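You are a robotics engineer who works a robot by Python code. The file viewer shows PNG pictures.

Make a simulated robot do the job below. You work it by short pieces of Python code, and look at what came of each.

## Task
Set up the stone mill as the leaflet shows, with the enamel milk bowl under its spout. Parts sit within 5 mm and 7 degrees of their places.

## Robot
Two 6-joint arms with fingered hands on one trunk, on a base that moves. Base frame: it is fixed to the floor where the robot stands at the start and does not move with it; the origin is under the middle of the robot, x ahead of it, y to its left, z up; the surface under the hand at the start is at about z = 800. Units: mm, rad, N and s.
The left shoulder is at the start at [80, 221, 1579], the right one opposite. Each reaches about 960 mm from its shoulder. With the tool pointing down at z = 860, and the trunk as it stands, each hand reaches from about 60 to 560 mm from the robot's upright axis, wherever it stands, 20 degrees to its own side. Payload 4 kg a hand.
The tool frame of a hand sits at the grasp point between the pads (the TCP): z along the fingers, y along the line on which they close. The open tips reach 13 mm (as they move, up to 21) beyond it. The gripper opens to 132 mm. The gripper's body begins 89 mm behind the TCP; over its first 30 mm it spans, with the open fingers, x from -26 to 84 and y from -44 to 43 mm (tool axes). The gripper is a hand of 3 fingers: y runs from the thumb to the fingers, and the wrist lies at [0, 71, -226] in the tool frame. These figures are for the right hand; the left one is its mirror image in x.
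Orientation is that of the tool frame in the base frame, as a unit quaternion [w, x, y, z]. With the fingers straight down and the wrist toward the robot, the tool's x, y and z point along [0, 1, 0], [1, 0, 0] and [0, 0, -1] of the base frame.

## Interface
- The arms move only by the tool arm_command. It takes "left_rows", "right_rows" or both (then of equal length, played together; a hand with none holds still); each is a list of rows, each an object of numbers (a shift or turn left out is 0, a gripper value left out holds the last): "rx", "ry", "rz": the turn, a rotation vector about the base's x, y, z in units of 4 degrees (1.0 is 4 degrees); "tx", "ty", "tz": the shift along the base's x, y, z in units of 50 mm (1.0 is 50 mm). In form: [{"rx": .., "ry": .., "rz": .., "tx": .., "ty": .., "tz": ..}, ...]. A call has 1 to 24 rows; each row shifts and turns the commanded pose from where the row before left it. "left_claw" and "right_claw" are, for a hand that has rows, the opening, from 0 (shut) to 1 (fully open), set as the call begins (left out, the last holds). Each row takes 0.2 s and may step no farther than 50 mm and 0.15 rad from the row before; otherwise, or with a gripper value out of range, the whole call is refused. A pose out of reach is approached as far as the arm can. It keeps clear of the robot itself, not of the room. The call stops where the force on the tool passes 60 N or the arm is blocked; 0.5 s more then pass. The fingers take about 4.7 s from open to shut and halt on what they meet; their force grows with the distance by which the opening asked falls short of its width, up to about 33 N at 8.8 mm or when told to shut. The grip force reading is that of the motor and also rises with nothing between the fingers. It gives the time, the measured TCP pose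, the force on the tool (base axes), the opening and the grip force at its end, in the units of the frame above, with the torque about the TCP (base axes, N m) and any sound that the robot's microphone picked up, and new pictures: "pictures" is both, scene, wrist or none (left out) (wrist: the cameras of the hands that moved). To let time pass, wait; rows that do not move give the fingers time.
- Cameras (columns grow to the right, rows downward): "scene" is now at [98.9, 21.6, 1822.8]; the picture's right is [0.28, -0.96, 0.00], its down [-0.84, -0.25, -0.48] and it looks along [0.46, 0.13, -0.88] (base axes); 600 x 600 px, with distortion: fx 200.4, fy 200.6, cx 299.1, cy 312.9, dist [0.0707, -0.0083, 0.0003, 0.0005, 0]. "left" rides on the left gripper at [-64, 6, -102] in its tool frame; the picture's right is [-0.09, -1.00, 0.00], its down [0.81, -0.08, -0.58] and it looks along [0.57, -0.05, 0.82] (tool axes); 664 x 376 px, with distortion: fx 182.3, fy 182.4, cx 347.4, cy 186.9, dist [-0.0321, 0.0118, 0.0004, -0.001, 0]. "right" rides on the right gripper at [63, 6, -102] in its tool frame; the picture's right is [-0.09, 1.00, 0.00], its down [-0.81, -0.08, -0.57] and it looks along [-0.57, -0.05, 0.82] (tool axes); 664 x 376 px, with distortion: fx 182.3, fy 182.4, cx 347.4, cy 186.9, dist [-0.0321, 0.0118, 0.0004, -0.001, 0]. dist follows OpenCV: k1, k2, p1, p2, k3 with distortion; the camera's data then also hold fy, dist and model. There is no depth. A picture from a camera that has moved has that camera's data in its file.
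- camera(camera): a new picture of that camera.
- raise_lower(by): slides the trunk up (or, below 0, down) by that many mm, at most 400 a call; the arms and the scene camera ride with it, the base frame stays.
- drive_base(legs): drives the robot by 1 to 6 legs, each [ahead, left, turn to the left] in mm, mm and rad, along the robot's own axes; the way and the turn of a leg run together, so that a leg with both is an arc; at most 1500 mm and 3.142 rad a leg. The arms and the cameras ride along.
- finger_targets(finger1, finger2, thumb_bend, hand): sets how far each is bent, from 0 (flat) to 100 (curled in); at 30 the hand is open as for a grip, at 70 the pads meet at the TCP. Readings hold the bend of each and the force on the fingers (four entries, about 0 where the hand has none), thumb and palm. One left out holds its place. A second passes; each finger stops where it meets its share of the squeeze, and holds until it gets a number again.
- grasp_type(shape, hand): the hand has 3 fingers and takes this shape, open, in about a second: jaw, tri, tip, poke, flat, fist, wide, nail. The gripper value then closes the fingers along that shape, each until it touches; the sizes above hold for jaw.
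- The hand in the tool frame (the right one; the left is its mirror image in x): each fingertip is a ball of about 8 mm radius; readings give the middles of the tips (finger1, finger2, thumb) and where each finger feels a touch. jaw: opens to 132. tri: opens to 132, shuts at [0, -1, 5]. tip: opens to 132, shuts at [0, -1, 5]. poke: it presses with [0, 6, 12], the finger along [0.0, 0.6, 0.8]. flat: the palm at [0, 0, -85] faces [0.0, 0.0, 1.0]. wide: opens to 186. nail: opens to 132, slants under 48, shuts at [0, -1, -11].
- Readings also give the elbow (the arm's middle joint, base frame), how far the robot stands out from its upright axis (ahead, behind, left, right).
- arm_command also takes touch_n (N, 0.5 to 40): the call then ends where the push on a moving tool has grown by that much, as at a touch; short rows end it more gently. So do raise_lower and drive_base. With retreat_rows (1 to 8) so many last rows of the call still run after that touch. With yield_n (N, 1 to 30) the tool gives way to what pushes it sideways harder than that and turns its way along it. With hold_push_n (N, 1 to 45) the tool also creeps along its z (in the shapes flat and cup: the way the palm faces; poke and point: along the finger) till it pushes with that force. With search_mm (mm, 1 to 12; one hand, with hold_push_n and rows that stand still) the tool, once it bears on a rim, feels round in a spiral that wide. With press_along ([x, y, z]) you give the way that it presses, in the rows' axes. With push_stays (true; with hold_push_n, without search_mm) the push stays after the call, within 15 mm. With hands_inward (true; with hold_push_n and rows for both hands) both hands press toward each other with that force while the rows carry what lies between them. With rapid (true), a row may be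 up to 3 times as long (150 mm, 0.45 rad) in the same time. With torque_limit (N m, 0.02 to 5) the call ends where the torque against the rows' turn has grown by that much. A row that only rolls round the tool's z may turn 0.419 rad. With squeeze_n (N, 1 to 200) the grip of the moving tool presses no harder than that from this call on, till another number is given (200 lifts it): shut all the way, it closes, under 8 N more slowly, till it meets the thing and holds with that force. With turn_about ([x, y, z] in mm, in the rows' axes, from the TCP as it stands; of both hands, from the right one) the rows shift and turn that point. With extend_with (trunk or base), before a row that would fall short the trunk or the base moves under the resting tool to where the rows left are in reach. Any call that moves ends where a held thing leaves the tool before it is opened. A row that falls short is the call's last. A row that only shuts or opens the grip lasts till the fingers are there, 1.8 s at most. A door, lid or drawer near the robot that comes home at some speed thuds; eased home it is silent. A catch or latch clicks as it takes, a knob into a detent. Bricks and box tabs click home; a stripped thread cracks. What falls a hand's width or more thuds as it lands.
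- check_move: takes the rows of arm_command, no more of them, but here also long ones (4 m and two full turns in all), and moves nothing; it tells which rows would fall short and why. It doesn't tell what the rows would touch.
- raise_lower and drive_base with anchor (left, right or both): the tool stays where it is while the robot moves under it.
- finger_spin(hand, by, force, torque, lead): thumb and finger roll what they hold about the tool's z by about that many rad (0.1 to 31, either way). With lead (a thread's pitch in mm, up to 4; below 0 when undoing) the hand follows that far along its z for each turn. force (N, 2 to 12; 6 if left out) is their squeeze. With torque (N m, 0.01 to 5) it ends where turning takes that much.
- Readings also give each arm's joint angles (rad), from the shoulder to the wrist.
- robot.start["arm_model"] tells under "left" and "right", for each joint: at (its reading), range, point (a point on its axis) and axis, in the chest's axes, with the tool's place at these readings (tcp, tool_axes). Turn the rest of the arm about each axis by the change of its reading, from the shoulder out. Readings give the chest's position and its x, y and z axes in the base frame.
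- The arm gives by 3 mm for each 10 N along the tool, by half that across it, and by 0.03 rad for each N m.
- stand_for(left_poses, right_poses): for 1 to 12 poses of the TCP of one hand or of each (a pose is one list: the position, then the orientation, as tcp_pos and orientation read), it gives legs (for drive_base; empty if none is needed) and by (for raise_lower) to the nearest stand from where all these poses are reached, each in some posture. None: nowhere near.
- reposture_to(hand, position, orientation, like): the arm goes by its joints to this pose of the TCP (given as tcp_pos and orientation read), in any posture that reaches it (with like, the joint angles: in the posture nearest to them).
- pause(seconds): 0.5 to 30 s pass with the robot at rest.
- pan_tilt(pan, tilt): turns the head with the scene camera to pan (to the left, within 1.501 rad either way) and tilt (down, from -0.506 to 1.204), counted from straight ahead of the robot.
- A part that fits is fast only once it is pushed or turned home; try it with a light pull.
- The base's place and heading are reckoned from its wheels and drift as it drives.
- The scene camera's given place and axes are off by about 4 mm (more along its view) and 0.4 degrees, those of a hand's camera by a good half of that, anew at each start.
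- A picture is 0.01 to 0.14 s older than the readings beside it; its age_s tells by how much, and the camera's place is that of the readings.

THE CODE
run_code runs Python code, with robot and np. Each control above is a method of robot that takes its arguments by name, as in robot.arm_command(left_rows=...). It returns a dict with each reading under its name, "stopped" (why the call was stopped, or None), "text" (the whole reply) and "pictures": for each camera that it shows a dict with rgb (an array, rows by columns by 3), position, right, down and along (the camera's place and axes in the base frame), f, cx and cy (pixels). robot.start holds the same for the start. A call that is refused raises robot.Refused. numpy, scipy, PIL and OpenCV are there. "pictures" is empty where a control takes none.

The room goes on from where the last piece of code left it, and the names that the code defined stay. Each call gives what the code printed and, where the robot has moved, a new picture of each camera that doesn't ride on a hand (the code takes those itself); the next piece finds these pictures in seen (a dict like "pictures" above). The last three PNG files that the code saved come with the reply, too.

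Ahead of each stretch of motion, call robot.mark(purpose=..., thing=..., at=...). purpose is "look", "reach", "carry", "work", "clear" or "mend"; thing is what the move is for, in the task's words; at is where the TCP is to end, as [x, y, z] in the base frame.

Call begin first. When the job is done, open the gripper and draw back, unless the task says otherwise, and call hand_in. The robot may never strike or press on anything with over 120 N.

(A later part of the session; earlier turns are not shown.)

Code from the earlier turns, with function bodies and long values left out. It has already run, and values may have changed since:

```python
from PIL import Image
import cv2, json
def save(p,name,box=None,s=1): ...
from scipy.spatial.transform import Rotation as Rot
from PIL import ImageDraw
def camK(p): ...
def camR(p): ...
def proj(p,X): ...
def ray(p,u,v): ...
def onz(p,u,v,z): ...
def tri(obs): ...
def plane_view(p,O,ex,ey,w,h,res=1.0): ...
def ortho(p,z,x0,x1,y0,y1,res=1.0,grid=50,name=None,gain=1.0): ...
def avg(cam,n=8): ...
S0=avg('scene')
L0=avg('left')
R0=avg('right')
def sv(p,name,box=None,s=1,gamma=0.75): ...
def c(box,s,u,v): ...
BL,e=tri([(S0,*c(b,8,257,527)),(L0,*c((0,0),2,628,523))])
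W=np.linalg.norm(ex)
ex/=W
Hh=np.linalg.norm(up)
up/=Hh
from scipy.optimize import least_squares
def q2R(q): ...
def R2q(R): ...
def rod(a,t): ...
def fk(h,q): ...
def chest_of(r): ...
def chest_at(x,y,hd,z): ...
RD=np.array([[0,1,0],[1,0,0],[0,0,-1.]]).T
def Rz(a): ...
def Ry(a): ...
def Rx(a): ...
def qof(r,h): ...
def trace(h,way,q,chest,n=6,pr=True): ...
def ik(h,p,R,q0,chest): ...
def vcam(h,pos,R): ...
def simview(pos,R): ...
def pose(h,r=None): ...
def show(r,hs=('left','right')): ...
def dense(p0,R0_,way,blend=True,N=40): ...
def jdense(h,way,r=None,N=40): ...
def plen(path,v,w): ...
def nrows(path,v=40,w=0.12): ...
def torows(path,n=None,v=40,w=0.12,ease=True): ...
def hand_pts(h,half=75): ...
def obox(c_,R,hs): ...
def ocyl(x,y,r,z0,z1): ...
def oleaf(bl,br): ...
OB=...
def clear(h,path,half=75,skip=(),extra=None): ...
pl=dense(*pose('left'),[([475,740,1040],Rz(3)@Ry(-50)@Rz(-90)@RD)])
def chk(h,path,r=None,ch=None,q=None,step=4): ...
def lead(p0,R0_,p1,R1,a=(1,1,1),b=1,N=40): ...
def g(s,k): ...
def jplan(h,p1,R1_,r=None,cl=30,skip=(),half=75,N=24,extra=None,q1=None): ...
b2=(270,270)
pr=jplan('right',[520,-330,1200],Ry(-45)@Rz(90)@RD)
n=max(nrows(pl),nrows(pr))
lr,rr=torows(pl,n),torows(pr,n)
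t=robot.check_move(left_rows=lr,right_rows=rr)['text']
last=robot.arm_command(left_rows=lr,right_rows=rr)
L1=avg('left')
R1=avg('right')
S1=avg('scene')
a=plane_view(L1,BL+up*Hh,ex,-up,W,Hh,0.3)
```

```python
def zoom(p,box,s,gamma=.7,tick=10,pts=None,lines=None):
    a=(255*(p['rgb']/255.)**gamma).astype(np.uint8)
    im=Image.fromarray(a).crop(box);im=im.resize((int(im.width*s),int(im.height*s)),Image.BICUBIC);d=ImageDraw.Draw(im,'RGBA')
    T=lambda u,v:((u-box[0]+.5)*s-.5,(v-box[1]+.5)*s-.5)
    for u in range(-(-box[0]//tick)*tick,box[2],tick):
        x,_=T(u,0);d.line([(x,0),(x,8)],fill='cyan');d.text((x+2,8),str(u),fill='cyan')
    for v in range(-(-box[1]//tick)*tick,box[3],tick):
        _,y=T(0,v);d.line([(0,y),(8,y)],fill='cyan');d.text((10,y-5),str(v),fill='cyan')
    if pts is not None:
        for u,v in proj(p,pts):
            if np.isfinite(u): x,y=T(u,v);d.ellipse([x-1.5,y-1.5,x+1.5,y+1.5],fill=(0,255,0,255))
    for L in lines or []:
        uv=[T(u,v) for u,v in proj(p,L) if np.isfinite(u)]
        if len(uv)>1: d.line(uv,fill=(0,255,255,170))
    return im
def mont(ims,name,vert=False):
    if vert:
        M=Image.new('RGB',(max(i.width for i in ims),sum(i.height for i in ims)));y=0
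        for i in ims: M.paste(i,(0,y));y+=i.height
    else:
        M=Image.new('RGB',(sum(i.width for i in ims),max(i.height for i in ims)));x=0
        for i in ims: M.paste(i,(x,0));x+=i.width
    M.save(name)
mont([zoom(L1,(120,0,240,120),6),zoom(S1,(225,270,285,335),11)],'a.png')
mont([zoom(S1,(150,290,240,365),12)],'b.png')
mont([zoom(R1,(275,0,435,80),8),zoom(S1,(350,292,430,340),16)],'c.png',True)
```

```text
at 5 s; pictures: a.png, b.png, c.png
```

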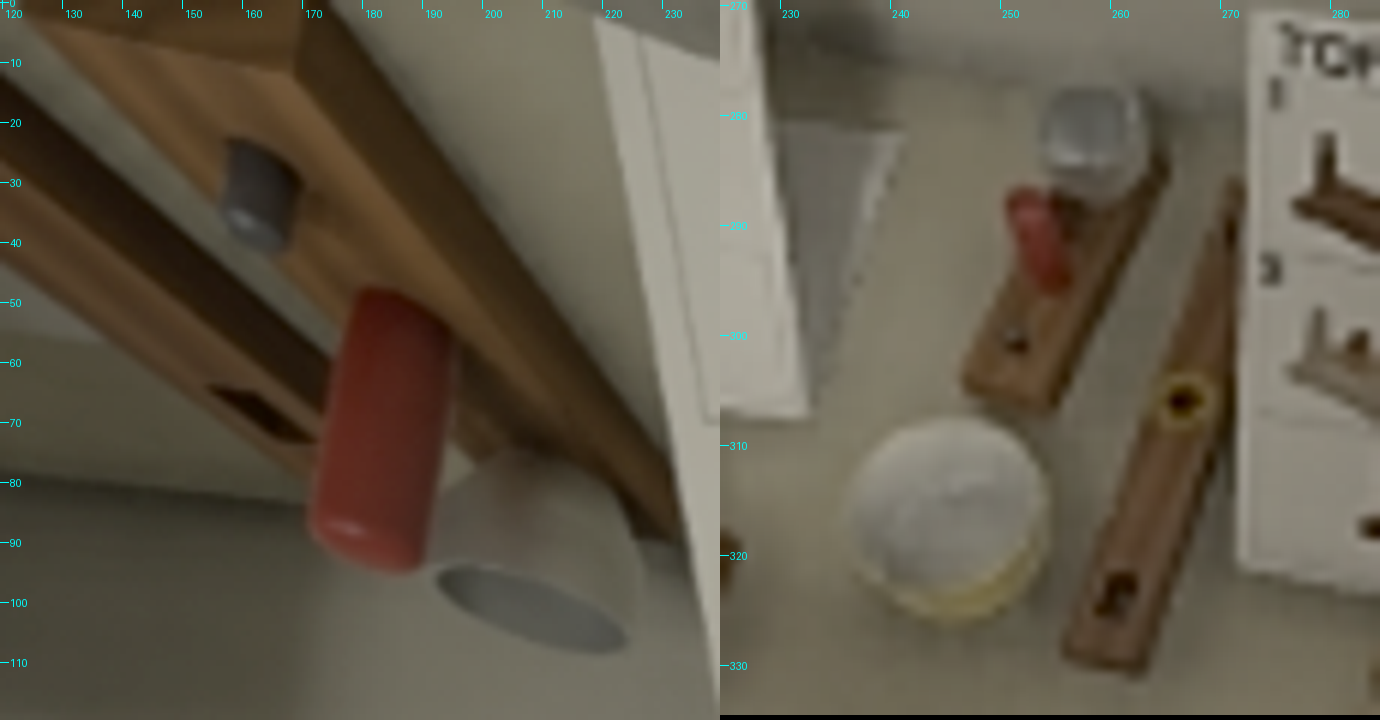

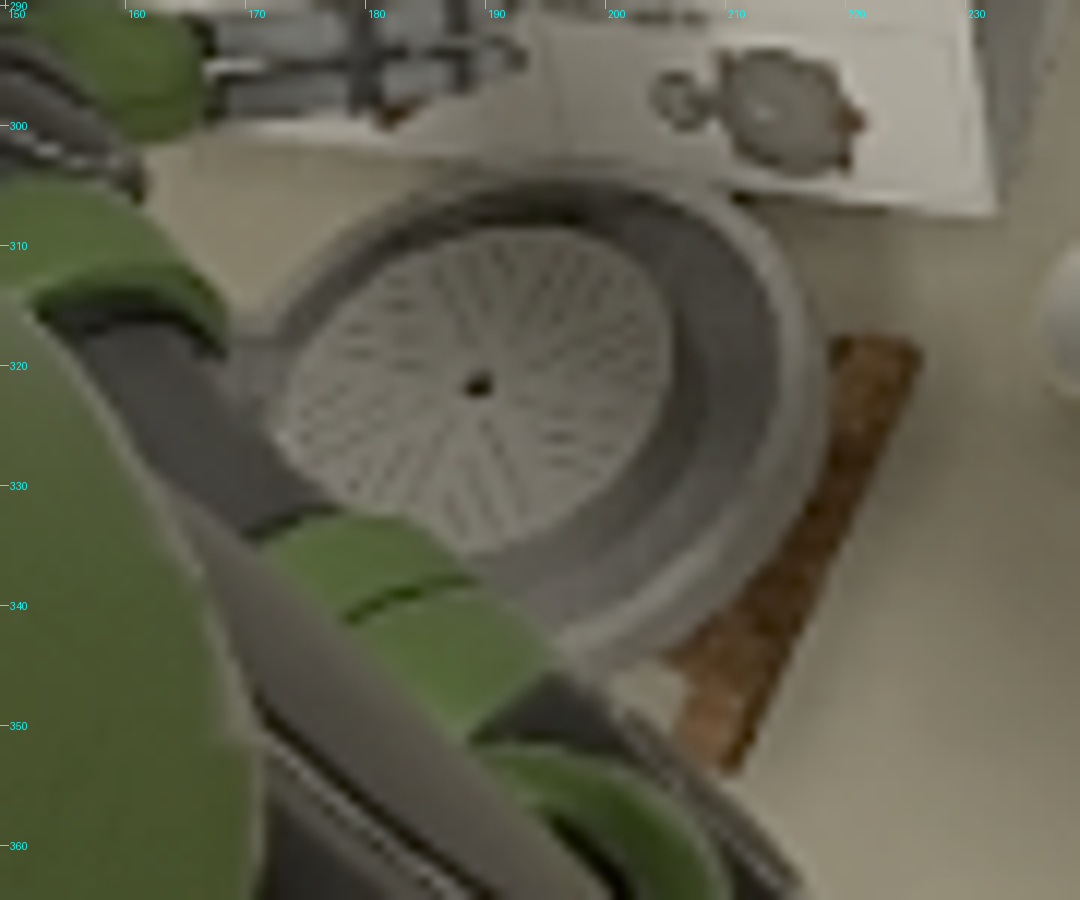

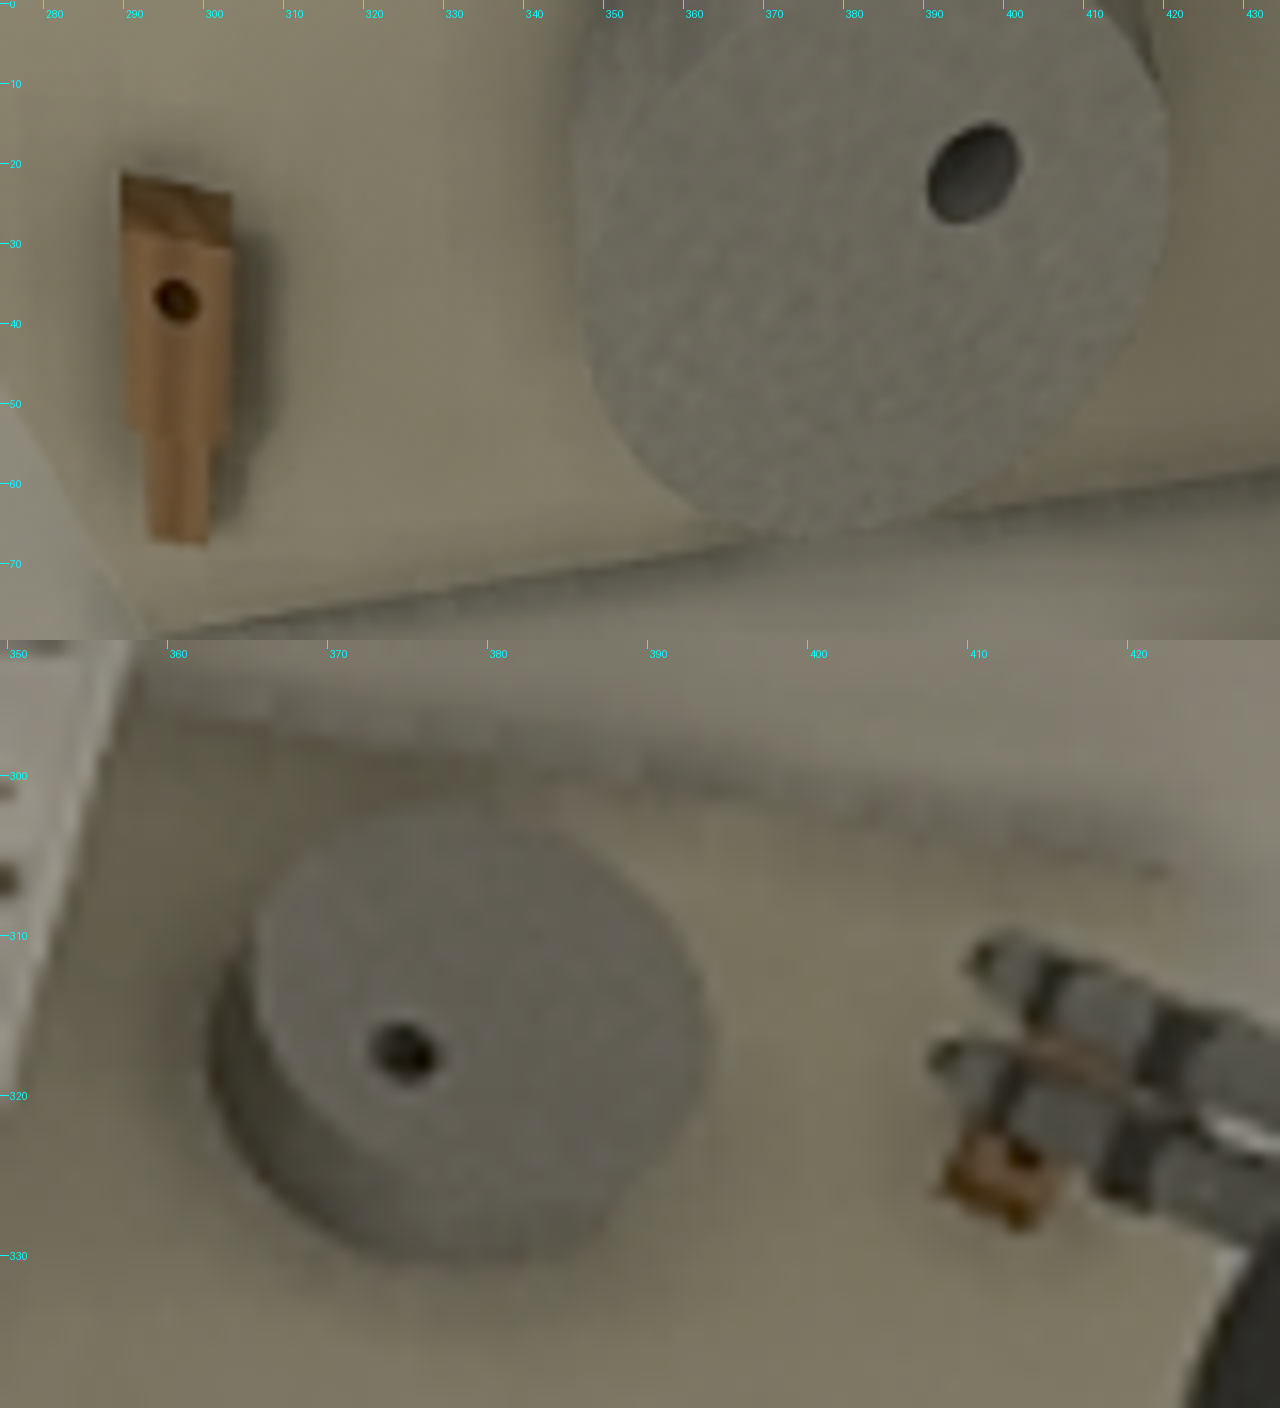

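```python
def circfit(p,uvs,z):
    X=np.array([onz(p,u,v,z) for u,v in uvs])[:,:2]
    s=least_squares(lambda a:np.linalg.norm(X-a[:2],axis=1)-a[2],np.r_[X.mean(0),50]);return s.x,np.abs(s.fun).max()
def circ(x,y,z,r,n=48): return [[x+r*np.cos(t),y+r*np.sin(t),z] for t in np.linspace(0,2*np.pi,n+1)]
cl=lambda u,v:c((280,60),5,u,v)
print('hole',tri([(L0,*cl(625,740)),(S1,*c((150,290),12,478,385))]))
la=lambda u,v:c((120,0),6,u,v); sa=lambda u,v:c((225,270),11,u-720,v)
print('pin top',tri([(L1,*la(255,228)),(S1,*sa(1011,332))]))
print('peg top',tri([(L1,*la(366,545)),(S1,*sa(1027,205))]))
print('hopper top',tri([(L1,*la(532,610)),(S1,*sa(1088,130))]))
print('holder corner',tri([(L1,*la(297,75)),(S1,*sa(960,378))]))
rc=lambda u,v:c((275,0),8,u,v); sc=lambda u,v:c((350,292),16,u,v-640)
FH=tri([(R1,*rc(972,173)),(S1,*sc(405,1053)),(R0,*c((0,0),2,838,476))]);print('feed',FH)
print(tri([(R1,*rc(972,173)),(R0,*c((0,0),2,838,476))]))
print('stone',circfit(R1,[rc(*x) for x in [(1168,150),(1150,280),(1060,410),(940,505),(810,535),(690,505),(600,400),(680,75),(1130,45)]],FH[0][2]))
print('arm hole',tri([(R1,*rc(176,301)),(S0,*c(b2,8,1153,433))]))
for z in [820,824]:
  print([np.round(onz(R1,*rc(*x),z),1) for x in [(122,228),(233,248),(128,430),(229,440),(148,540),(208,545),(176,301)]])
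print([np.round(onz(R1,*rc(*x),800),1) for x in [(120,172),(233,193)]])
for z in [945,950,955]:
    print(z,'bed',circfit(L0,[cl(*x) for x in [(293,720),(330,620),(430,520),(560,450),(700,424),(850,455),(940,525),(340,850),(450,925),(620,948),(780,900)]],z),onz(L0,*cl(625,740),z))
```

```text
hole (array([371.79 , 656.677, 935.873]), [array([ 0.3, -1.6]), array([-0.3, -0.2])])
pin top (array([626.199, 466.582, 835.336]), [array([-0.3, -0.4]), array([-0. , -0.1])])
peg top (array([672.034, 464.99 , 887.976]), [array([-0. , -0.1]), array([-0., -0.])])
hopper top (array([741.298, 463.398, 866.557]), [array([-0.3, -0.4]), array([-0. , -0.1])])
holder corner (array([603.432, 490.788, 814.757]), [array([-0.9, -1.3]), array([-0. , -0.2])])
feed (array([ 690.408, -226.175,  859.131]), [array([-0.4, -0.6]), array([-0.6,  0.7]), array([2.8, 1.7])])
(array([ 688.366, -224.782,  858.019]), [array([ 0.4, -2.2]), array([1.6, 0.9])])
stone (array([ 720.474, -247.498,   74.851]), np.float64(2.225549599885227))
arm hole (array([ 737.324, -438.042,  818.917]), [array([-0.4,  1.7]), array([-0.5,  0.4])])
[array([ 711.7, -443.1,  820. ]), array([ 720.3, -415.3,  820. ]), array([ 770.4, -463.3,  820. ]), array([ 777.7, -433.8,  820. ]), array([ 811.2, -471.6,  820. ]), array([ 815.8, -452.6,  820. ]), array([ 732.8, -435.4,  820. ])]
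[array([ 708.7, -441.9,  824. ]), array([ 717.1, -414.5,  824. ]), array([ 766.8, -462. ,  824. ]), array([ 774. , -432.8,  824. ]), array([ 807.2, -470.2,  824. ]), array([ 811.8, -451.3,  824. ]), array([ 729.5, -434.4,  824. ])]
[array([ 712.6, -443.9,  800. ]), array([ 721.3, -415.3,  800. ])]
945 bed (array([374.896, 651.714,  70.289]), np.float64(1.0702723742776072)) [376.043 651.271 945.   ]
950 bed (array([377.436, 647.482,  67.857]), np.float64(1.0332387281853102)) [378.543 647.054 950.   ]
955 bed (array([379.976, 643.25 ,  65.425]), np.float64(0.9962050822128106)) [381.043 642.837 955.   ]
at 5 s; pictures: none, as the robot has not moved
```

```python
OB['millbase']=ocyl(372,657,120,800,938)
OB['peg']=ocyl(672,465,11,800,890);OB['hopper']=ocyl(741,463,30,800,868);OB['bowl']=ocyl(505,440,52,800,855)
OB['boards']=obox([420,125,840],np.eye(3),[110,90,50])
def ikq(h,p,R,ch):
    d=ch[1].T@(np.array(p,float)-ch[0])-[75,220 if h=='left' else -220,0];az=np.arctan2(d[1],d[0])*(1 if h=='left' else -1)
    return ik(h,p,R,np.array([az,.2,1.6,-.6,-1.4,-1.6]),ch)
def tst(ch,L):
    return ' '.join('%s:%s'%(n,('%.2f'%m if e<.5 else 'X%.0f'%e)) for n,h,p,yw in L for q,e,m in [ikq(h,p,Rz(yw)@RD if np.isscalar(yw) else yw,ch)])
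for z in [1578,1480,1450,1420]:
    print('A',z,tst(chest_at(0,0,0,z),[('hover','left',[620,467,930+z-1450],-90),('pin','left',[626,467,830],-90),('pinup','left',[600,490,990],-90),('hole','left',[372,657,945],-90),('holeup','left',[372,657,1000],-90)]))
for bx,by in [(25,-350),(30,-420),(35,-480)]:
  for z in [1420,1380,1340]:
    print('B',bx,by,z,tst(chest_at(bx,by,0,z),[('stone','left',[720,-247,822],-80),('stoneup','left',[720,-247,910],-80),('st_back','left',[560,-247,870],-80),('arm','right',[745,-438,810],71),('armup','right',[745,-438,900],71)]))
for bx,by,hd in [(-20,280,0),(-25,350,0),(-30,420,0),(-36,500,0),(-44,600,0)]:
  for z in [1578,1500]:
    print('C',bx,by,z,tst(chest_at(bx,by,hd,z),[('stone','left',[372,657,960],-130),('stoneup','left',[372,657,1040],-130),('arm0','right',[386,490,968],185),('arm1','right',[382,550,968],185),('armup','right',[386,480,1040],185),('pegP','right',[383,535,1090],140),('hopP','left',[369,695,1090],-100)]))
```

```text
A 1578 hover:0.54 pin:X51 pinup:0.70 hole:0.69 holeup:0.60
A 1480 hover:0.54 pin:0.17 pinup:0.48 hole:0.55 holeup:0.48
A 1450 hover:0.54 pin:0.42 pinup:0.42 hole:0.51 holeup:0.45
A 1420 hover:0.54 pin:0.58 pinup:0.36 hole:0.48 holeup:0.42
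B 25 -350 1420 stone:X27 stoneup:0.19 st_back:X10 arm:X59 armup:X27
B 25 -350 1380 stone:X12 stoneup:0.14 st_back:X34 arm:X44 armup:X15
B 25 -350 1340 stone:0.11 stoneup:0.04 st_back:X57 arm:X30 armup:X5
B 30 -420 1420 stone:X12 stoneup:0.23 st_back:0.02 arm:X72 armup:X40
B 30 -420 1380 stone:0.15 stoneup:0.13 st_back:X17 arm:X57 armup:X29
B 30 -420 1340 stone:0.26 stoneup:0.05 st_back:X39 arm:X44 armup:X19
B 35 -480 1420 stone:X3 stoneup:0.25 st_back:0.09 arm:X87 armup:X55
B 35 -480 1380 stone:0.34 stoneup:0.16 st_back:0.01 arm:X72 armup:X44
B 35 -480 1340 stone:0.27 stoneup:0.08 st_back:X20 arm:X59 armup:X34
C -20 280 1578 stone:0.46 stoneup:0.37 arm0:0.83 arm1:0.67 armup:0.65 pegP:0.16 hopP:0.42
C -20 280 1500 stone:0.37 stoneup:0.29 arm0:0.64 arm1:0.67 armup:0.47 pegP:0.01 hopP:0.21
C -25 350 1578 stone:0.67 stoneup:0.44 arm0:0.81 arm1:0.83 armup:0.65 pegP:0.12 hopP:0.31
C -25 350 1500 stone:0.45 stoneup:0.26 arm0:0.64 arm1:0.64 armup:0.46 pegP:X9 hopP:0.11
C -30 420 1578 stone:0.68 stoneup:0.45 arm0:0.69 arm1:0.80 armup:0.57 pegP:0.12 hopP:0.18
C -30 420 1500 stone:0.46 stoneup:0.27 arm0:0.58 arm1:0.64 armup:0.47 pegP:X10 hopP:X2
C -36 500 1578 stone:0.59 stoneup:0.40 arm0:0.51 arm1:0.65 armup:0.40 pegP:0.15 hopP:0.03
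C -36 500 1500 stone:0.41 stoneup:0.21 arm0:0.42 arm1:0.54 armup:0.32 pegP:X1 hopP:X35
C -44 600 1578 stone:0.43 stoneup:0.25 arm0:0.19 arm1:0.40 armup:0.11 pegP:0.26 hopP:X32
C -44 600 1500 stone:0.25 stoneup:0.08 arm0:0.14 arm1:0.32 armup:0.07 pegP:0.08 hopP:X73
at 5 s; pictures: none, as the robot has not moved
```

```python
def run(paths,n=None,v=40,w=0.12,check=True,ease=True,quiet=False,**kw):
    global last
    n=n or max(max(1,nrows(p,v,w)) for p in paths.values())
    rows={h+'_rows':torows(p,n,v,w,ease) for h,p in paths.items()}
    assert n<=24,n
    if check:
        t=robot.check_move(**rows)['text']
        if not t.startswith('every row'): print(t);raise RuntimeError('reach')
    last=robot.arm_command(**rows,**kw)
    if not quiet: show(last,tuple(paths))
    return last
pl=lead(*pose('left'),[615,468,1075],Rz(-90)@RD,(1.8,1,1),1)
print(clear('left',pl),nrows(pl))
assert all(v[0]>25 for v in clear('left',pl).values())
robot.mark(purpose='reach',thing='pivot pin',at=[626,467,833])
run({'left':pl},left_claw=0.33)
L2=avg('left');sv(L2,'l.png',None,2)
```

```text
{} 10
t 8.1 stopped: None | base [1.1, 1.0, -0.007] chest [4.1, 0.3, 1578.0] | sound []
  left [ 615.   469.2 1077.4] z [ 0.004  0.002 -1.   ] y [ 0.002 -1.    -0.002] F [-0.2, -0.5, 0.4] T [0.02, -0.01, -0.02] w 42.9 gf 0.0 ff [0.0, 0.0, 0.0, 0.0, 0.1, 0.1] tips [[-11.8, 29.8, 4.9], [11.4, 29.7, 4.9], [-0.2, -31.1, 4.1]] q [ 0.321  0.515  1.264 -0.656 -1.525 -1.944]
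  extra {"left joints allow a turn about the tool's z of": [0.873, -1.047]}
at 8 s; pictures: scene, l.png
```

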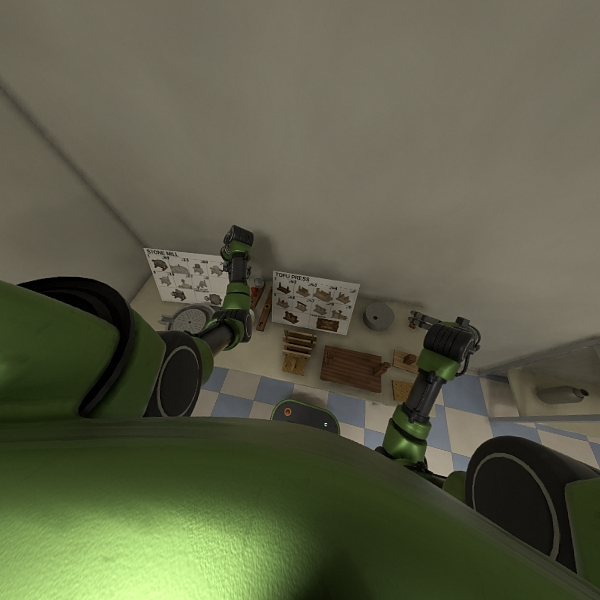

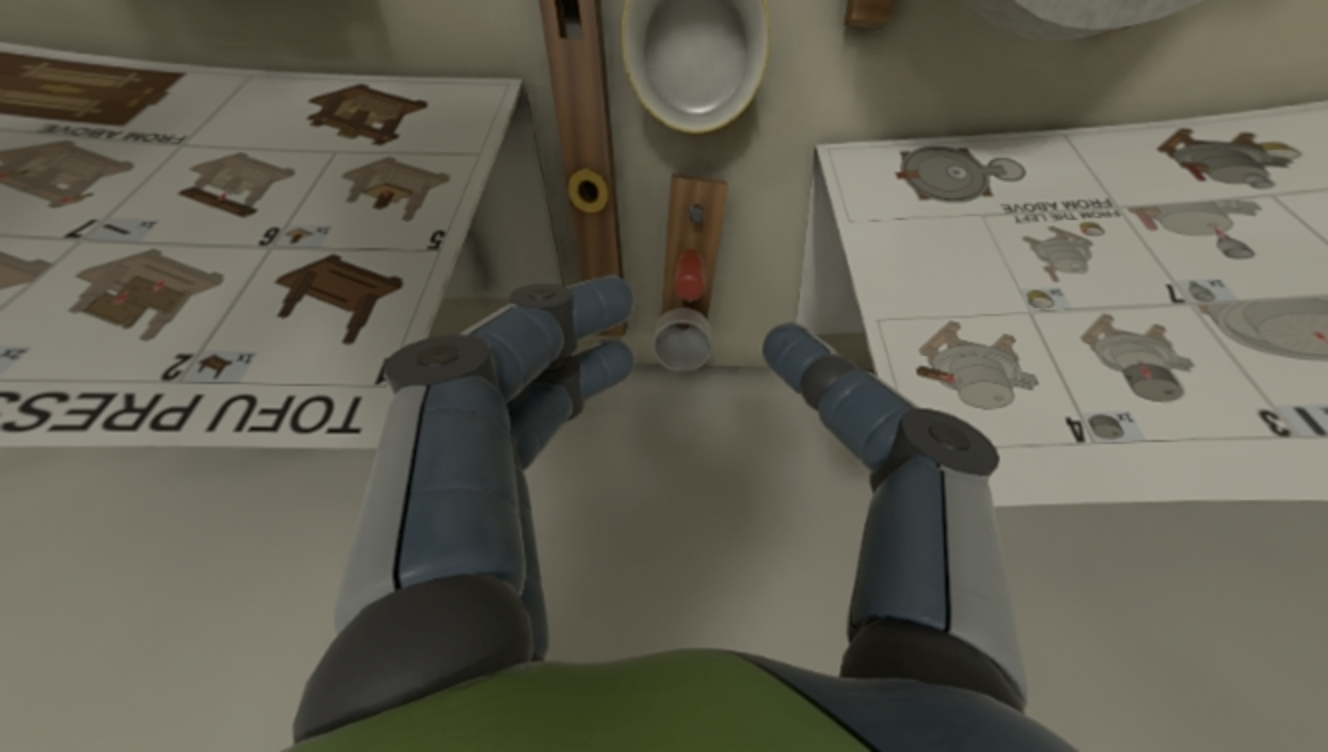

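```python
last=robot.raise_lower(by=-155);show(last)
L3=avg('left');R3=avg('right');S3=avg('scene');sv(L3,'l.png',None,2);sv(R3,'r.png',None,2)
mont([zoom(L2,(320,80,380,195),8),zoom(L3,(310,70,390,230),6)],'a.png')
```

```text
t 10.5 stopped: None | base [1.1, 1.0, -0.007] chest [2.7, 0.6, 1424.2] | sound []
  left [616.1 468.4 921.9] z [ 0.006  0.002 -1.   ] y [ 0.002 -1.    -0.002] F [-0.3, -0.7, -0.2] T [0.04, 0.0, 0.0] w 42.9 gf 0.2 ff [0.0, 0.1, 0.0, 0.0, 0.0, 0.1] tips [[-11.8, 29.8, 4.9], [11.4, 29.7, 4.9], [-0.2, -31.1, 4.1]] q [ 0.321  0.515  1.264 -0.654 -1.525 -1.944]
  right [ 517.4 -331.6 1048.1] z [ 0.704  0.    -0.71 ] y [-0.005  1.    -0.004] F [-0.1, 0.7, -0.4] T [-0.01, 0.0, 0.0] w 132.1 gf 0.0 ff [0.0, 0.1, 0.0, 0.1, 0.1, 0.0] tips [[12.2, 74.0, 4.3], [-12.9, 73.7, 5.0], [-0.6, -74.3, 3.9]] q [ 0.147 -0.169  2.337 -0.606 -1.349 -1.552]
at 11 s; pictures: scene, l.png, r.png, a.png
```

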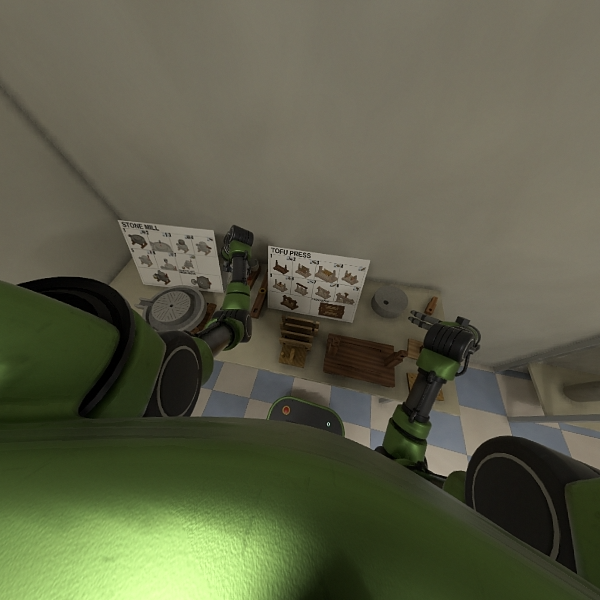

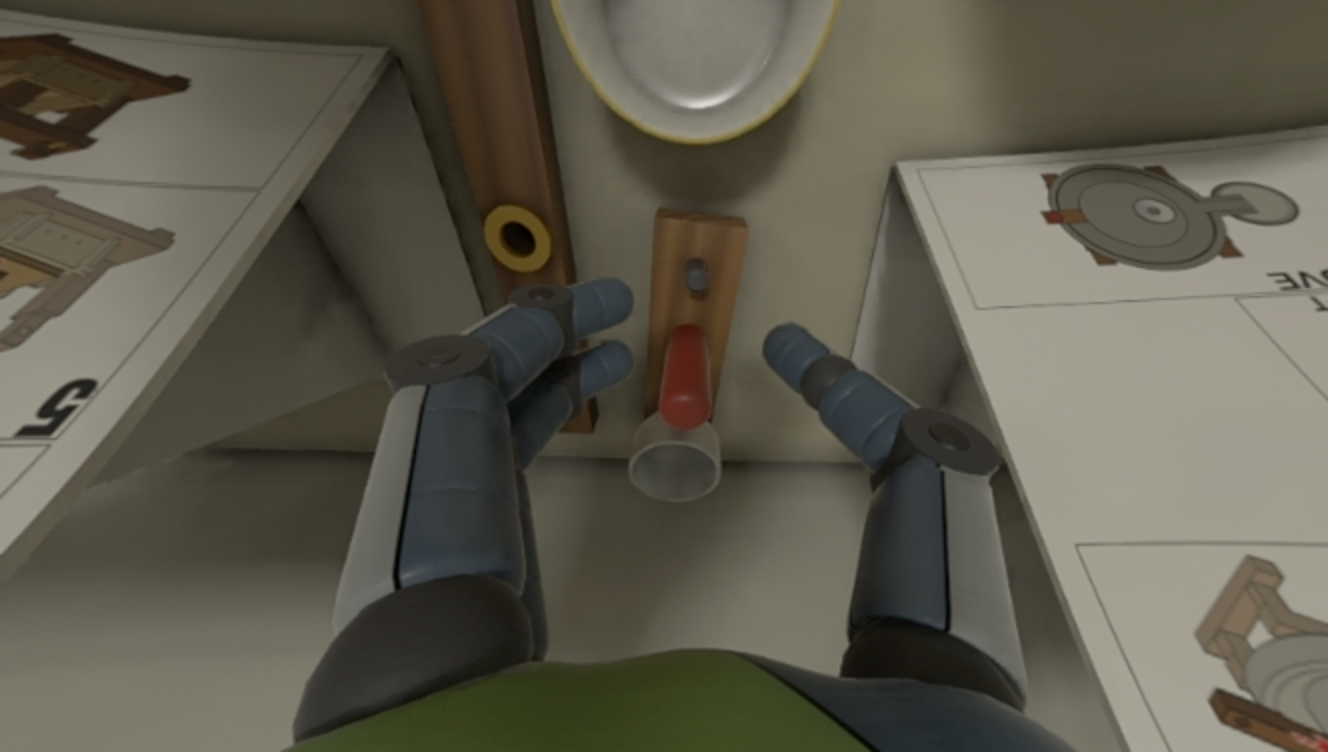

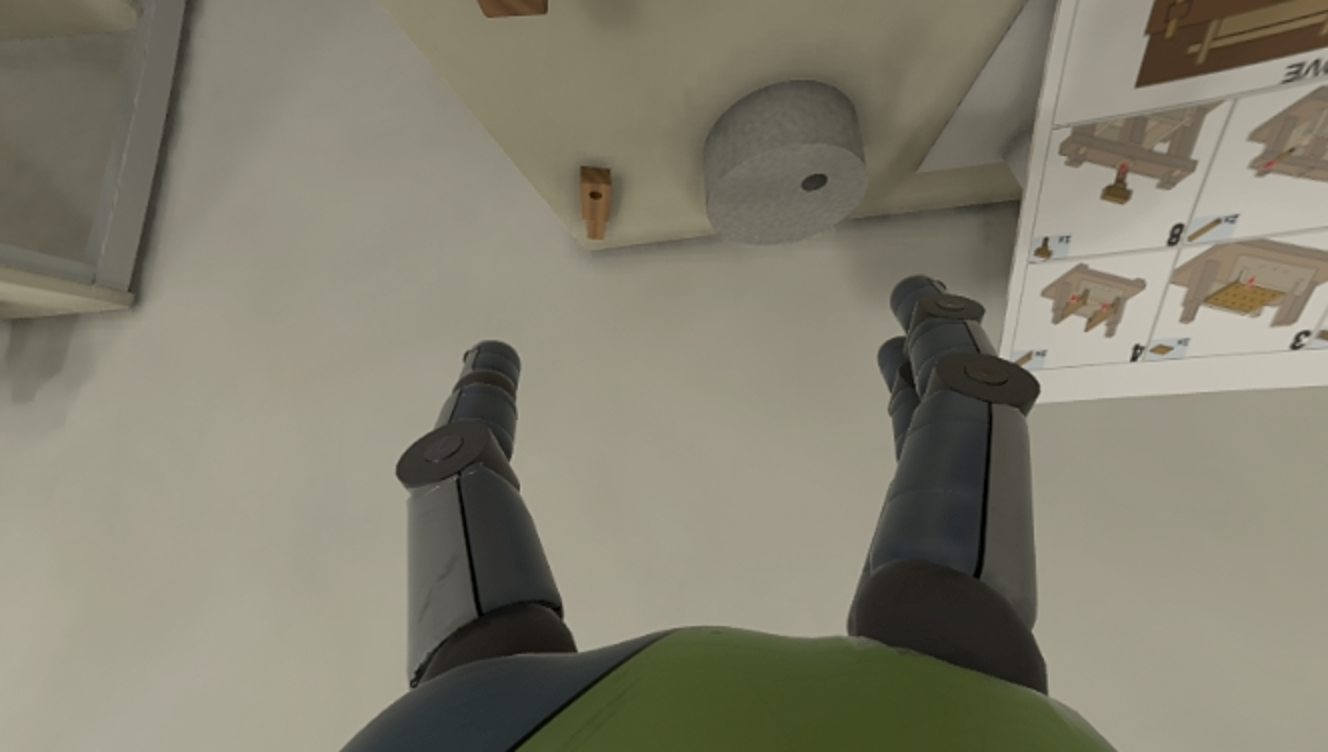

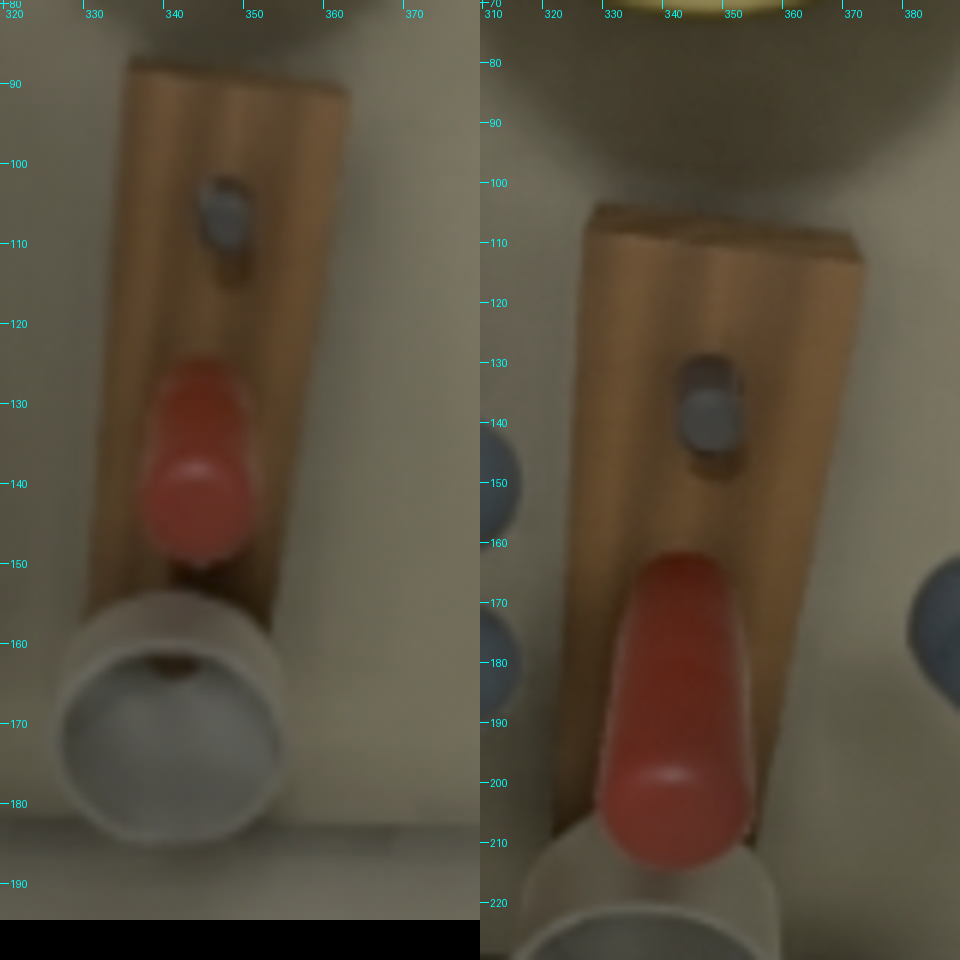

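```python
l2=lambda u,v:c((320,80),8,u,v); l3=lambda u,v:c((310,70),6,u-480,v)
print('pin top',tri([(L1,*la(255,228)),(L2,*l2(226,222)),(L3,*l3(711,420))]))
print('peg top',tri([(L1,*la(366,545)),(L2,*l2(198,512)),(L3,*l3(677,812))]))
print('hopper top',tri([(L1,*la(532,610)),(L2,*l2(172,745))]))
print('corner',tri([(L1,*la(297,75)),(L2,*l2(350,97)),(L3,*l3(864,260))]))
def sph(p,X,r):
    d=X-p['position'];L=np.linalg.norm(d);d/=L;a=np.cross(d,[0.3,0.2,1]);a/=np.linalg.norm(a);b_=np.cross(d,a)
    rr=r*np.sqrt(1-(r/L)**2);C=X-d*r*r/L
    return [C+rr*(a*np.cos(t)+b_*np.sin(t)) for t in np.linspace(0,2*np.pi,40)]
def tipsw(h,r=None):
    r=r or last;p,R=pose(h,r);return p+np.array(r[h+'_fingertips'])@R.T
mont([zoom(L3,(275,125,425,205),9,lines=[sph(L3,X,8) for X in tipsw('left')]),zoom(R3,(220,125,490,205),5,lines=[sph(R3,X,8) for X in tipsw('right')])],'a.png',True)
for h,p in [('left',L3),('right',R3)]:
    a,R=pose(h);print(R.T@(p['position']-a))
```

```text
pin top (array([621.865, 469.352, 838.1  ]), [array([-1.3, -1.1]), array([0.4, 0.1]), array([0. , 1.1])])
peg top (array([668.28 , 467.677, 889.466]), [array([-0.2, -0.4]), array([ 0.3, -0.1]), array([-0.4,  0.7])])
hopper top (array([737.708, 466.372, 868.955]), [array([-0.1, -0. ]), array([0. , 0.1])])
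corner (array([597.067, 494.832, 820.128]), [array([-2.5, -2.2]), array([0.5, 0.2]), array([0.3, 1.8])])
[ -65.099    6.065 -102.405]
[  62.593    5.739 -101.291]
at 11 s; pictures: a.png
```

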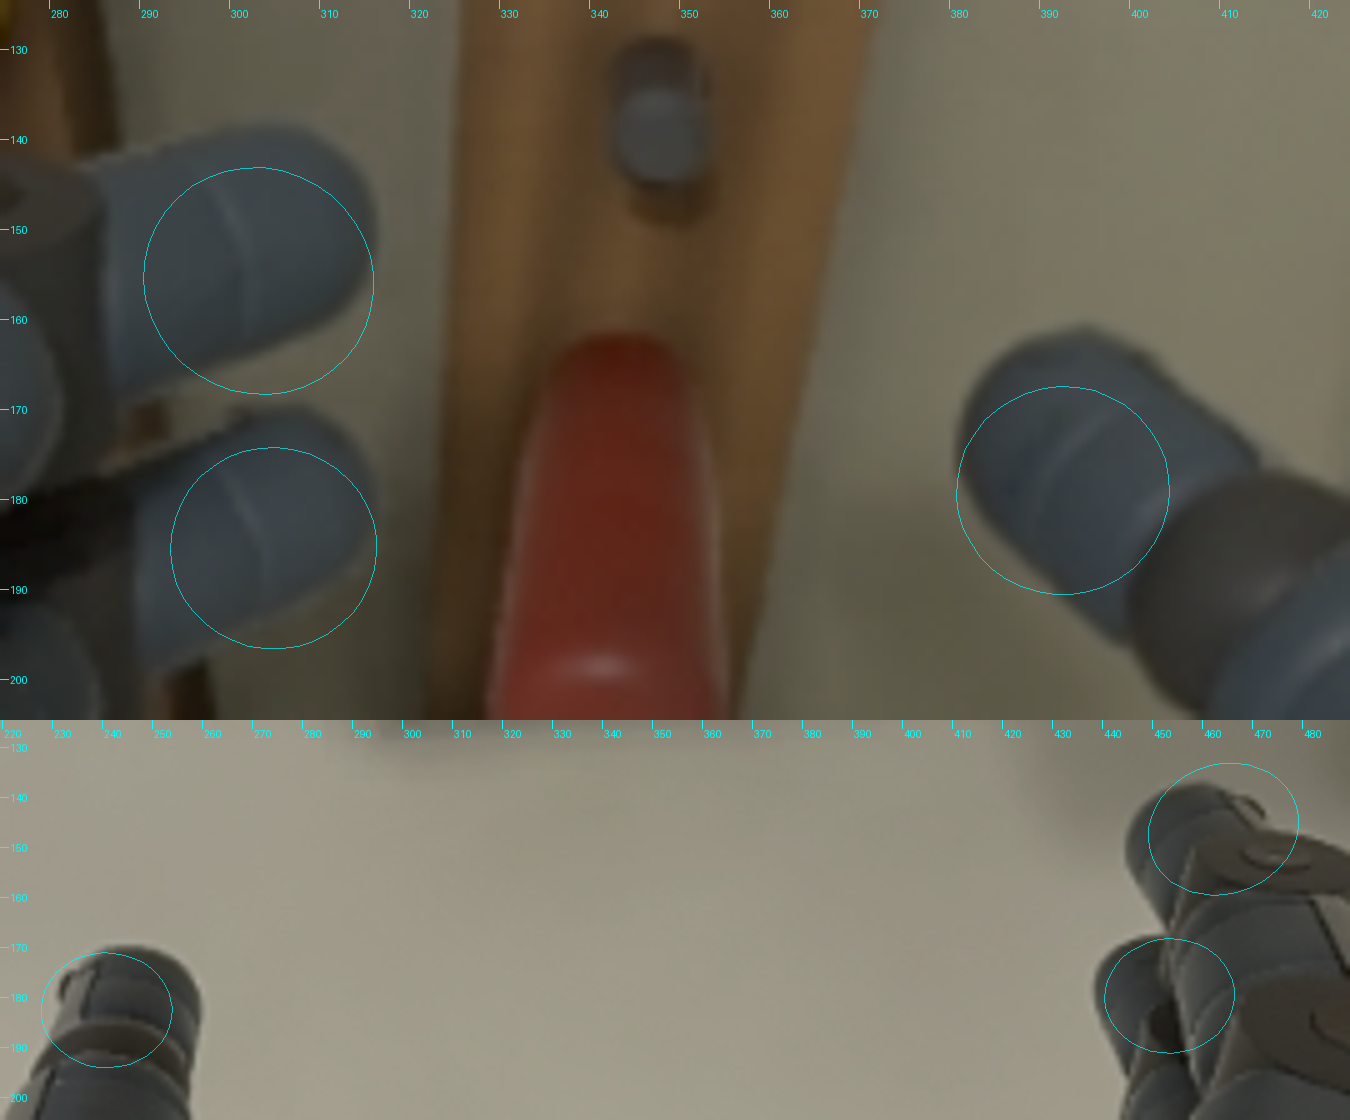

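```python
def gray(a): return cv2.cvtColor(a,cv2.COLOR_RGB2GRAY).astype(np.float32)
def plane_tracks(views,O,e1,e2,w,h,res=0.5,win=24,srch=28,thr=0.88,nf=150):
    G=[cv2.GaussianBlur(gray(plane_view(p,O,e1,e2,w,h,res)),(0,0),1.5) for p in views]
    pts=cv2.goodFeaturesToTrack(G[0],nf,0.02,25,blockSize=15).reshape(-1,2).astype(int);tr=[]
    for x,y in pts:
        m=win+srch
        if x<m or y<m or x>=G[0].shape[1]-m or y>=G[0].shape[0]-m: continue
        T=G[0][y-win:y+win+1,x-win:x+win+1]
        if T.min()<3: continue
        X=lambda a,b_:np.array(O)+a*res*np.array(e1)+b_*res*np.array(e2)
        ob=[(views[0],*proj(views[0],X(x,y))[0])]
        for p,gi in zip(views[1:],G[1:]):
            r=cv2.matchTemplate(gi[y-m:y+m+1,x-m:x+m+1],T,cv2.TM_CCOEFF_NORMED);j,i=np.unravel_index(r.argmax(),r.shape)
            if r.max()<thr or min(i,j)<1 or max(i,j)>2*srch-1: continue
            dx=.5*(r[j,i-1]-r[j,i+1])/(r[j,i-1]-2*r[j,i]+r[j,i+1]);dy=.5*(r[j-1,i]-r[j+1,i])/(r[j-1,i]-2*r[j,i]+r[j+1,i])
            uv=proj(p,X(x+i-srch+dx,y+j-srch+dy))[0]
            if np.isfinite(uv).all(): ob.append((p,*uv))
        if len(ob)>=2: tr.append(ob)
    return tr
def corr(p,x):
    q=dict(p);A=camR(p);U,_,Vt=np.linalg.svd(A);A=U@Vt
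    q['position']=p['position']+x[:3]@A;A2=Rot.from_rotvec(x[3:6]/1000).as_matrix()@A
    q['right'],q['down'],q['along']=A2;return q
def raylocal(p,u,v): return camR(p)@ray(p,u,v)
def ba(tracks,extra=None,sp=0.3,sr=0.7):
    V={}
    for t in tracks:
        for p,u,v in t: V[id(p)]=p
    ids=list(V);pre=[[(ids.index(id(p)),raylocal(p,u,v)) for p,u,v in t] for t in tracks]
    def f(x):
        C=[corr(V[k],x[:6]+x[6+6*i:12+6*i]) for i,k in enumerate(ids)];Rs=[camR(q) for q in C];res=[]
        for t in pre:
            A=np.zeros((3,3));b_=np.zeros(3)
            for i,d in t:
                dw=d@Rs[i];dw/=np.linalg.norm(dw);M=np.eye(3)-np.outer(dw,dw);A+=M;b_+=M@C[i]['position']
            X=np.linalg.solve(A,b_)
            for i,d in t:
                k=Rs[i]@(X-C[i]['position']);res+=list((k[:2]/k[2]-d[:2]/d[2])*182/0.4)
        res=np.array(res);res=np.sign(res)*np.sqrt(2*np.log1p(res**2/2))
        return np.r_[res,x[:3]/2.5,x[3:6]/4,(x[6:].reshape(-1,6)/[sp,sp,sp,sr,sr,sr]).ravel(),extra(x[:6]) if extra else []]
    s=least_squares(f,np.zeros(6+6*len(ids)),max_nfev=25)
    cov=np.linalg.inv(s.jac.T@s.jac)
    print('rms0 %.2f rms %.2f'%(np.sqrt(np.mean(f(s.x*0)**2)),np.sqrt(np.mean(s.fun**2))),'x',s.x[:6],'sd',np.sqrt(np.diag(cov))[:6]);print(s.x[6:].reshape(-1,6))
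    return s.x[:6]
TL=plane_tracks([L1,L0,L2,L3],BL+up*Hh,ex,-up,W,Hh)+plane_tracks([L3,L0,L2],BL+up*Hh,ex,-up,W,Hh+20,nf=60)+plane_tracks([L0,L1,L2],BL+up*Hh,ex,-up,W,Hh+20,nf=60)
print(len(TL),[sum(any(o[0] is p for o in t) for t in TL) for p in [L0,L1,L2,L3]])
TL+=[[(L1,*la(255,228)),(L2,*l2(226,222)),(L3,*l3(711,420))],[(L1,*la(297,75)),(L2,*l2(350,97)),(L3,*l3(864,260))]]
XL=ba(TL)
tbl=np.array([543,313,800.]);tbr=np.array([579,-106,800.]);te=(tbr-tbl)/np.linalg.norm(tbr-tbl);tu=.515*np.cross([0,0,1],te)+np.array([0,0,.857])
TR=plane_tracks([R3,R0,R1],tbl+tu*300,te,-tu,440,320,srch=40)+plane_tracks([R0,R3,R1],tbl+tu*300,te,-tu,440,320,srch=40)
print(len(TR),[sum(any(o[0] is p for o in t) for t in TR) for p in [R0,R1,R3]])
XR=ba(TR)
```

```text
142 [85, 122, 134, 36]
rms0 1.64 rms 1.13 x [-0.794  3.753  0.126  1.378  1.426  0.366] sd [0.382 0.558 0.581 0.795 1.111 1.523]
[[-0.157  0.481 -0.334  0.525  0.512  0.548]
 [ 0.368 -0.253 -0.437 -1.001 -0.581 -0.625]
 [-0.011  0.248  0.574  0.692  0.486  0.172]
 [-0.211 -0.423  0.199 -0.174 -0.373 -0.083]]
92 [70, 56, 90]
rms0 2.07 rms 1.59 x [-0.01  -2.121 -3.553 -1.463 -3.104 -1.474] sd [1.407 2.142 1.532 2.399 3.194 2.417]
[[-0.018  0.013 -0.026  0.118 -0.11   0.109]
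 [ 0.001 -0.055  0.017 -0.277  0.188 -0.156]
 [ 0.016  0.012 -0.042  0.114 -0.174  0.002]]
at 11 s; pictures: none, as the robot has not moved
```

```python
def tipres(p,h,r,obs):
    a,R=pose(h,r)
    def f(x):
        q=corr(p,x);return np.concatenate([(proj(q,a+R@np.array(T))[0]-np.array(uv))/1.2 for T,uv in obs])
    return f
zl=lambda u,v:c((275,125),9,u,v);zr=lambda u,v:c((220,125),5,u,v-720)
fl=tipres(L3,'left',last,[((-12,29.7,5),zl(266,232)),((12,29.7,5),zl(279,503)),((0,-30.7,4),zl(1060,445))])
fr=tipres(R3,'right',last,[((12,74,5),zr(1198,847)),((-12,74,5),zr(1157,991)),((0,-74.7,4),zr(137,1003))])
XL=ba(TL,fl);print(fl(XL))
XR=ba(TR,fr);print(fr(XR))
cL=lambda p:corr(p,XL);cR=lambda p:corr(p,XR)
L0c,L1c,L2c,L3c=map(cL,[L0,L1,L2,L3]);R0c,R1c,R3c=map(cR,[R0,R1,R3])
PIN=tri([(L1c,*la(255,228)),(L2c,*l2(226,222)),(L3c,*l3(711,420))]);print('pin',PIN)
PEG=tri([(L1c,*la(366,545)),(L2c,*l2(198,512)),(L3c,*l3(677,812))]);print('peg',PEG)
print('hopper top',tri([(L1c,*la(532,610)),(L2c,*l2(172,745)),(L3c,*c((0,0),2,675,470))]))
print('corner',tri([(L1c,*la(297,75)),(L2c,*l2(350,97)),(L3c,*l3(864,260))]))
print('leaflet BR',tri([(L0c,*c((0,0),2,527,168)),(L2c,*c((0,0),2,817,146)),(L3c,*c((0,0),2,896,162))]))
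x,y,z=PIN[0]
mont([zoom(L1c,(145,10,185,50),14,lines=[circ(x,y,z,6),circ(x,y,z-18,6)]),zoom(L3c,(328,118,368,158),14,lines=[circ(x,y,z,6),circ(x,y,z-18,6)])],'a.png')
```

```text
rms0 1.66 rms 1.13 x [-0.558  3.732  0.108  1.222  1.312  0.821] sd [0.299 0.374 0.476 0.784 1.032 1.379]
[[-0.203  0.492 -0.403  0.516  0.55   0.549]
 [ 0.338 -0.241 -0.444 -0.999 -0.558 -0.602]
 [-0.039  0.245  0.563  0.689  0.509  0.194]
 [-0.282 -0.361  0.291 -0.117 -0.337 -0.096]]
[ 0.551 -0.679  0.506  0.157  0.562 -0.165]
rms0 2.09 rms 1.59 x [-1.752 -0.082 -5.524 -0.53  -4.237 -2.176] sd [0.703 0.559 0.718 2.305 2.3   1.77 ]
[[-0.011 -0.005 -0.03   0.086 -0.111  0.149]
 [ 0.024  0.002 -0.002 -0.22   0.089 -0.296]
 [ 0.033  0.008  0.01   0.116 -0.161 -0.017]]
[ 0.035 -1.289 -0.113  0.228 -0.614  1.133]
pin (array([624.429, 468.292, 841.733]), [array([-0.2, -0.3]), array([ 0.3, -0.4]), array([-0.4,  0.8])])
peg (array([670.216, 466.76 , 893.544]), [array([ 0.4, -0. ]), array([ 0.2, -0.6]), array([-0.8,  0.9])])
hopper top (array([739.242, 465.421, 872.773]), [array([ 0.3, -0.1]), array([-0. , -0.4]), array([-0.3,  0.8])])
corner (array([599.892, 493.636, 823.348]), [array([-1.2, -1.1]), array([ 0.4, -0.2]), array([-0.1,  1.4])])
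leaflet BR (array([563.355, 570.099, 803.084]), [array([-0.1,  0.1]), array([ 0.3, -0.9]), array([-0.7,  1.2])])
at 11 s; pictures: a.png
```

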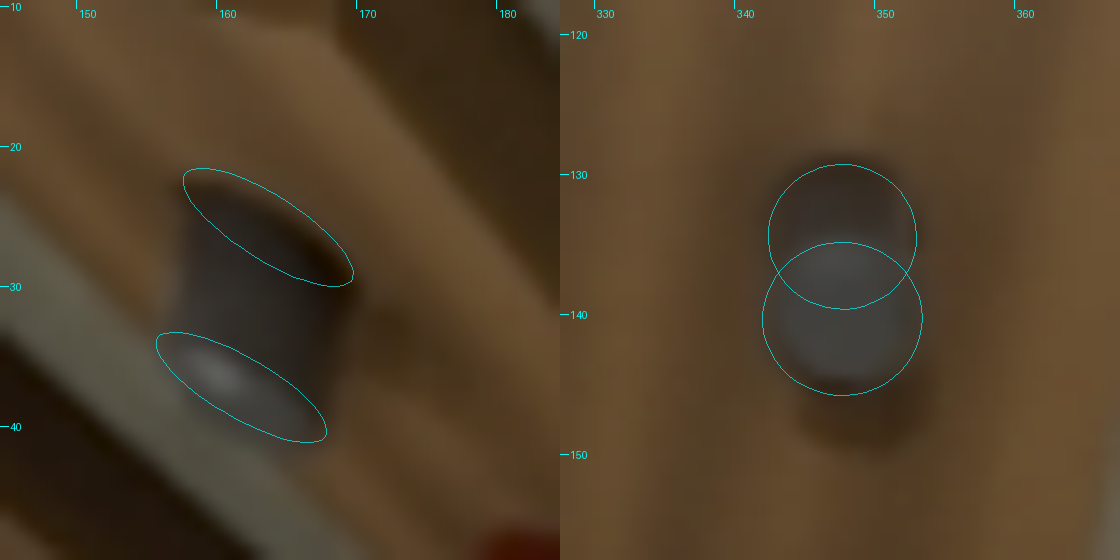

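```python
CMD={'left':(np.array([615,468,920.]),Rz(-90)@RD)}
pl=lead(*pose('left'),[624.2,471.2,840.5],Rz(-90)@RD,(.5,.5,1),.5)
run({'left':pl},v=22,left_claw=0.24)
L4=cL(avg('left'))
x,y,z=PIN[0]
mont([zoom(L4,(290,130,410,220),10,lines=[circ(x,y,z,6),circ(x,y,z-19,6)]+[sph(L4,X,8) for X in tipsw('left')])],'a.png')
```

```text
t 12.3 stopped: None | base [1.1, 1.0, -0.007] chest [2.8, 0.6, 1424.1] | sound []
  left [622.7 471.6 840.5] z [-0.    -0.002 -1.   ] y [-0.002 -1.     0.002] F [-0.3, 0.7, 0.2] T [-0.01, 0.02, 0.02] w 31.6 gf 0.1 ff [0.1, 0.1, 0.0, 0.0, 0.0, 0.0] tips [[-11.8, 23.0, 5.1], [11.8, 23.3, 4.9], [-0.1, -24.8, 3.7]] q [ 0.321  0.56   0.951 -0.679 -1.319 -1.782]
  extra {"left joints allow a turn about the tool's z of": [1.047, -0.698]}
at 12 s; pictures: scene, a.png
```

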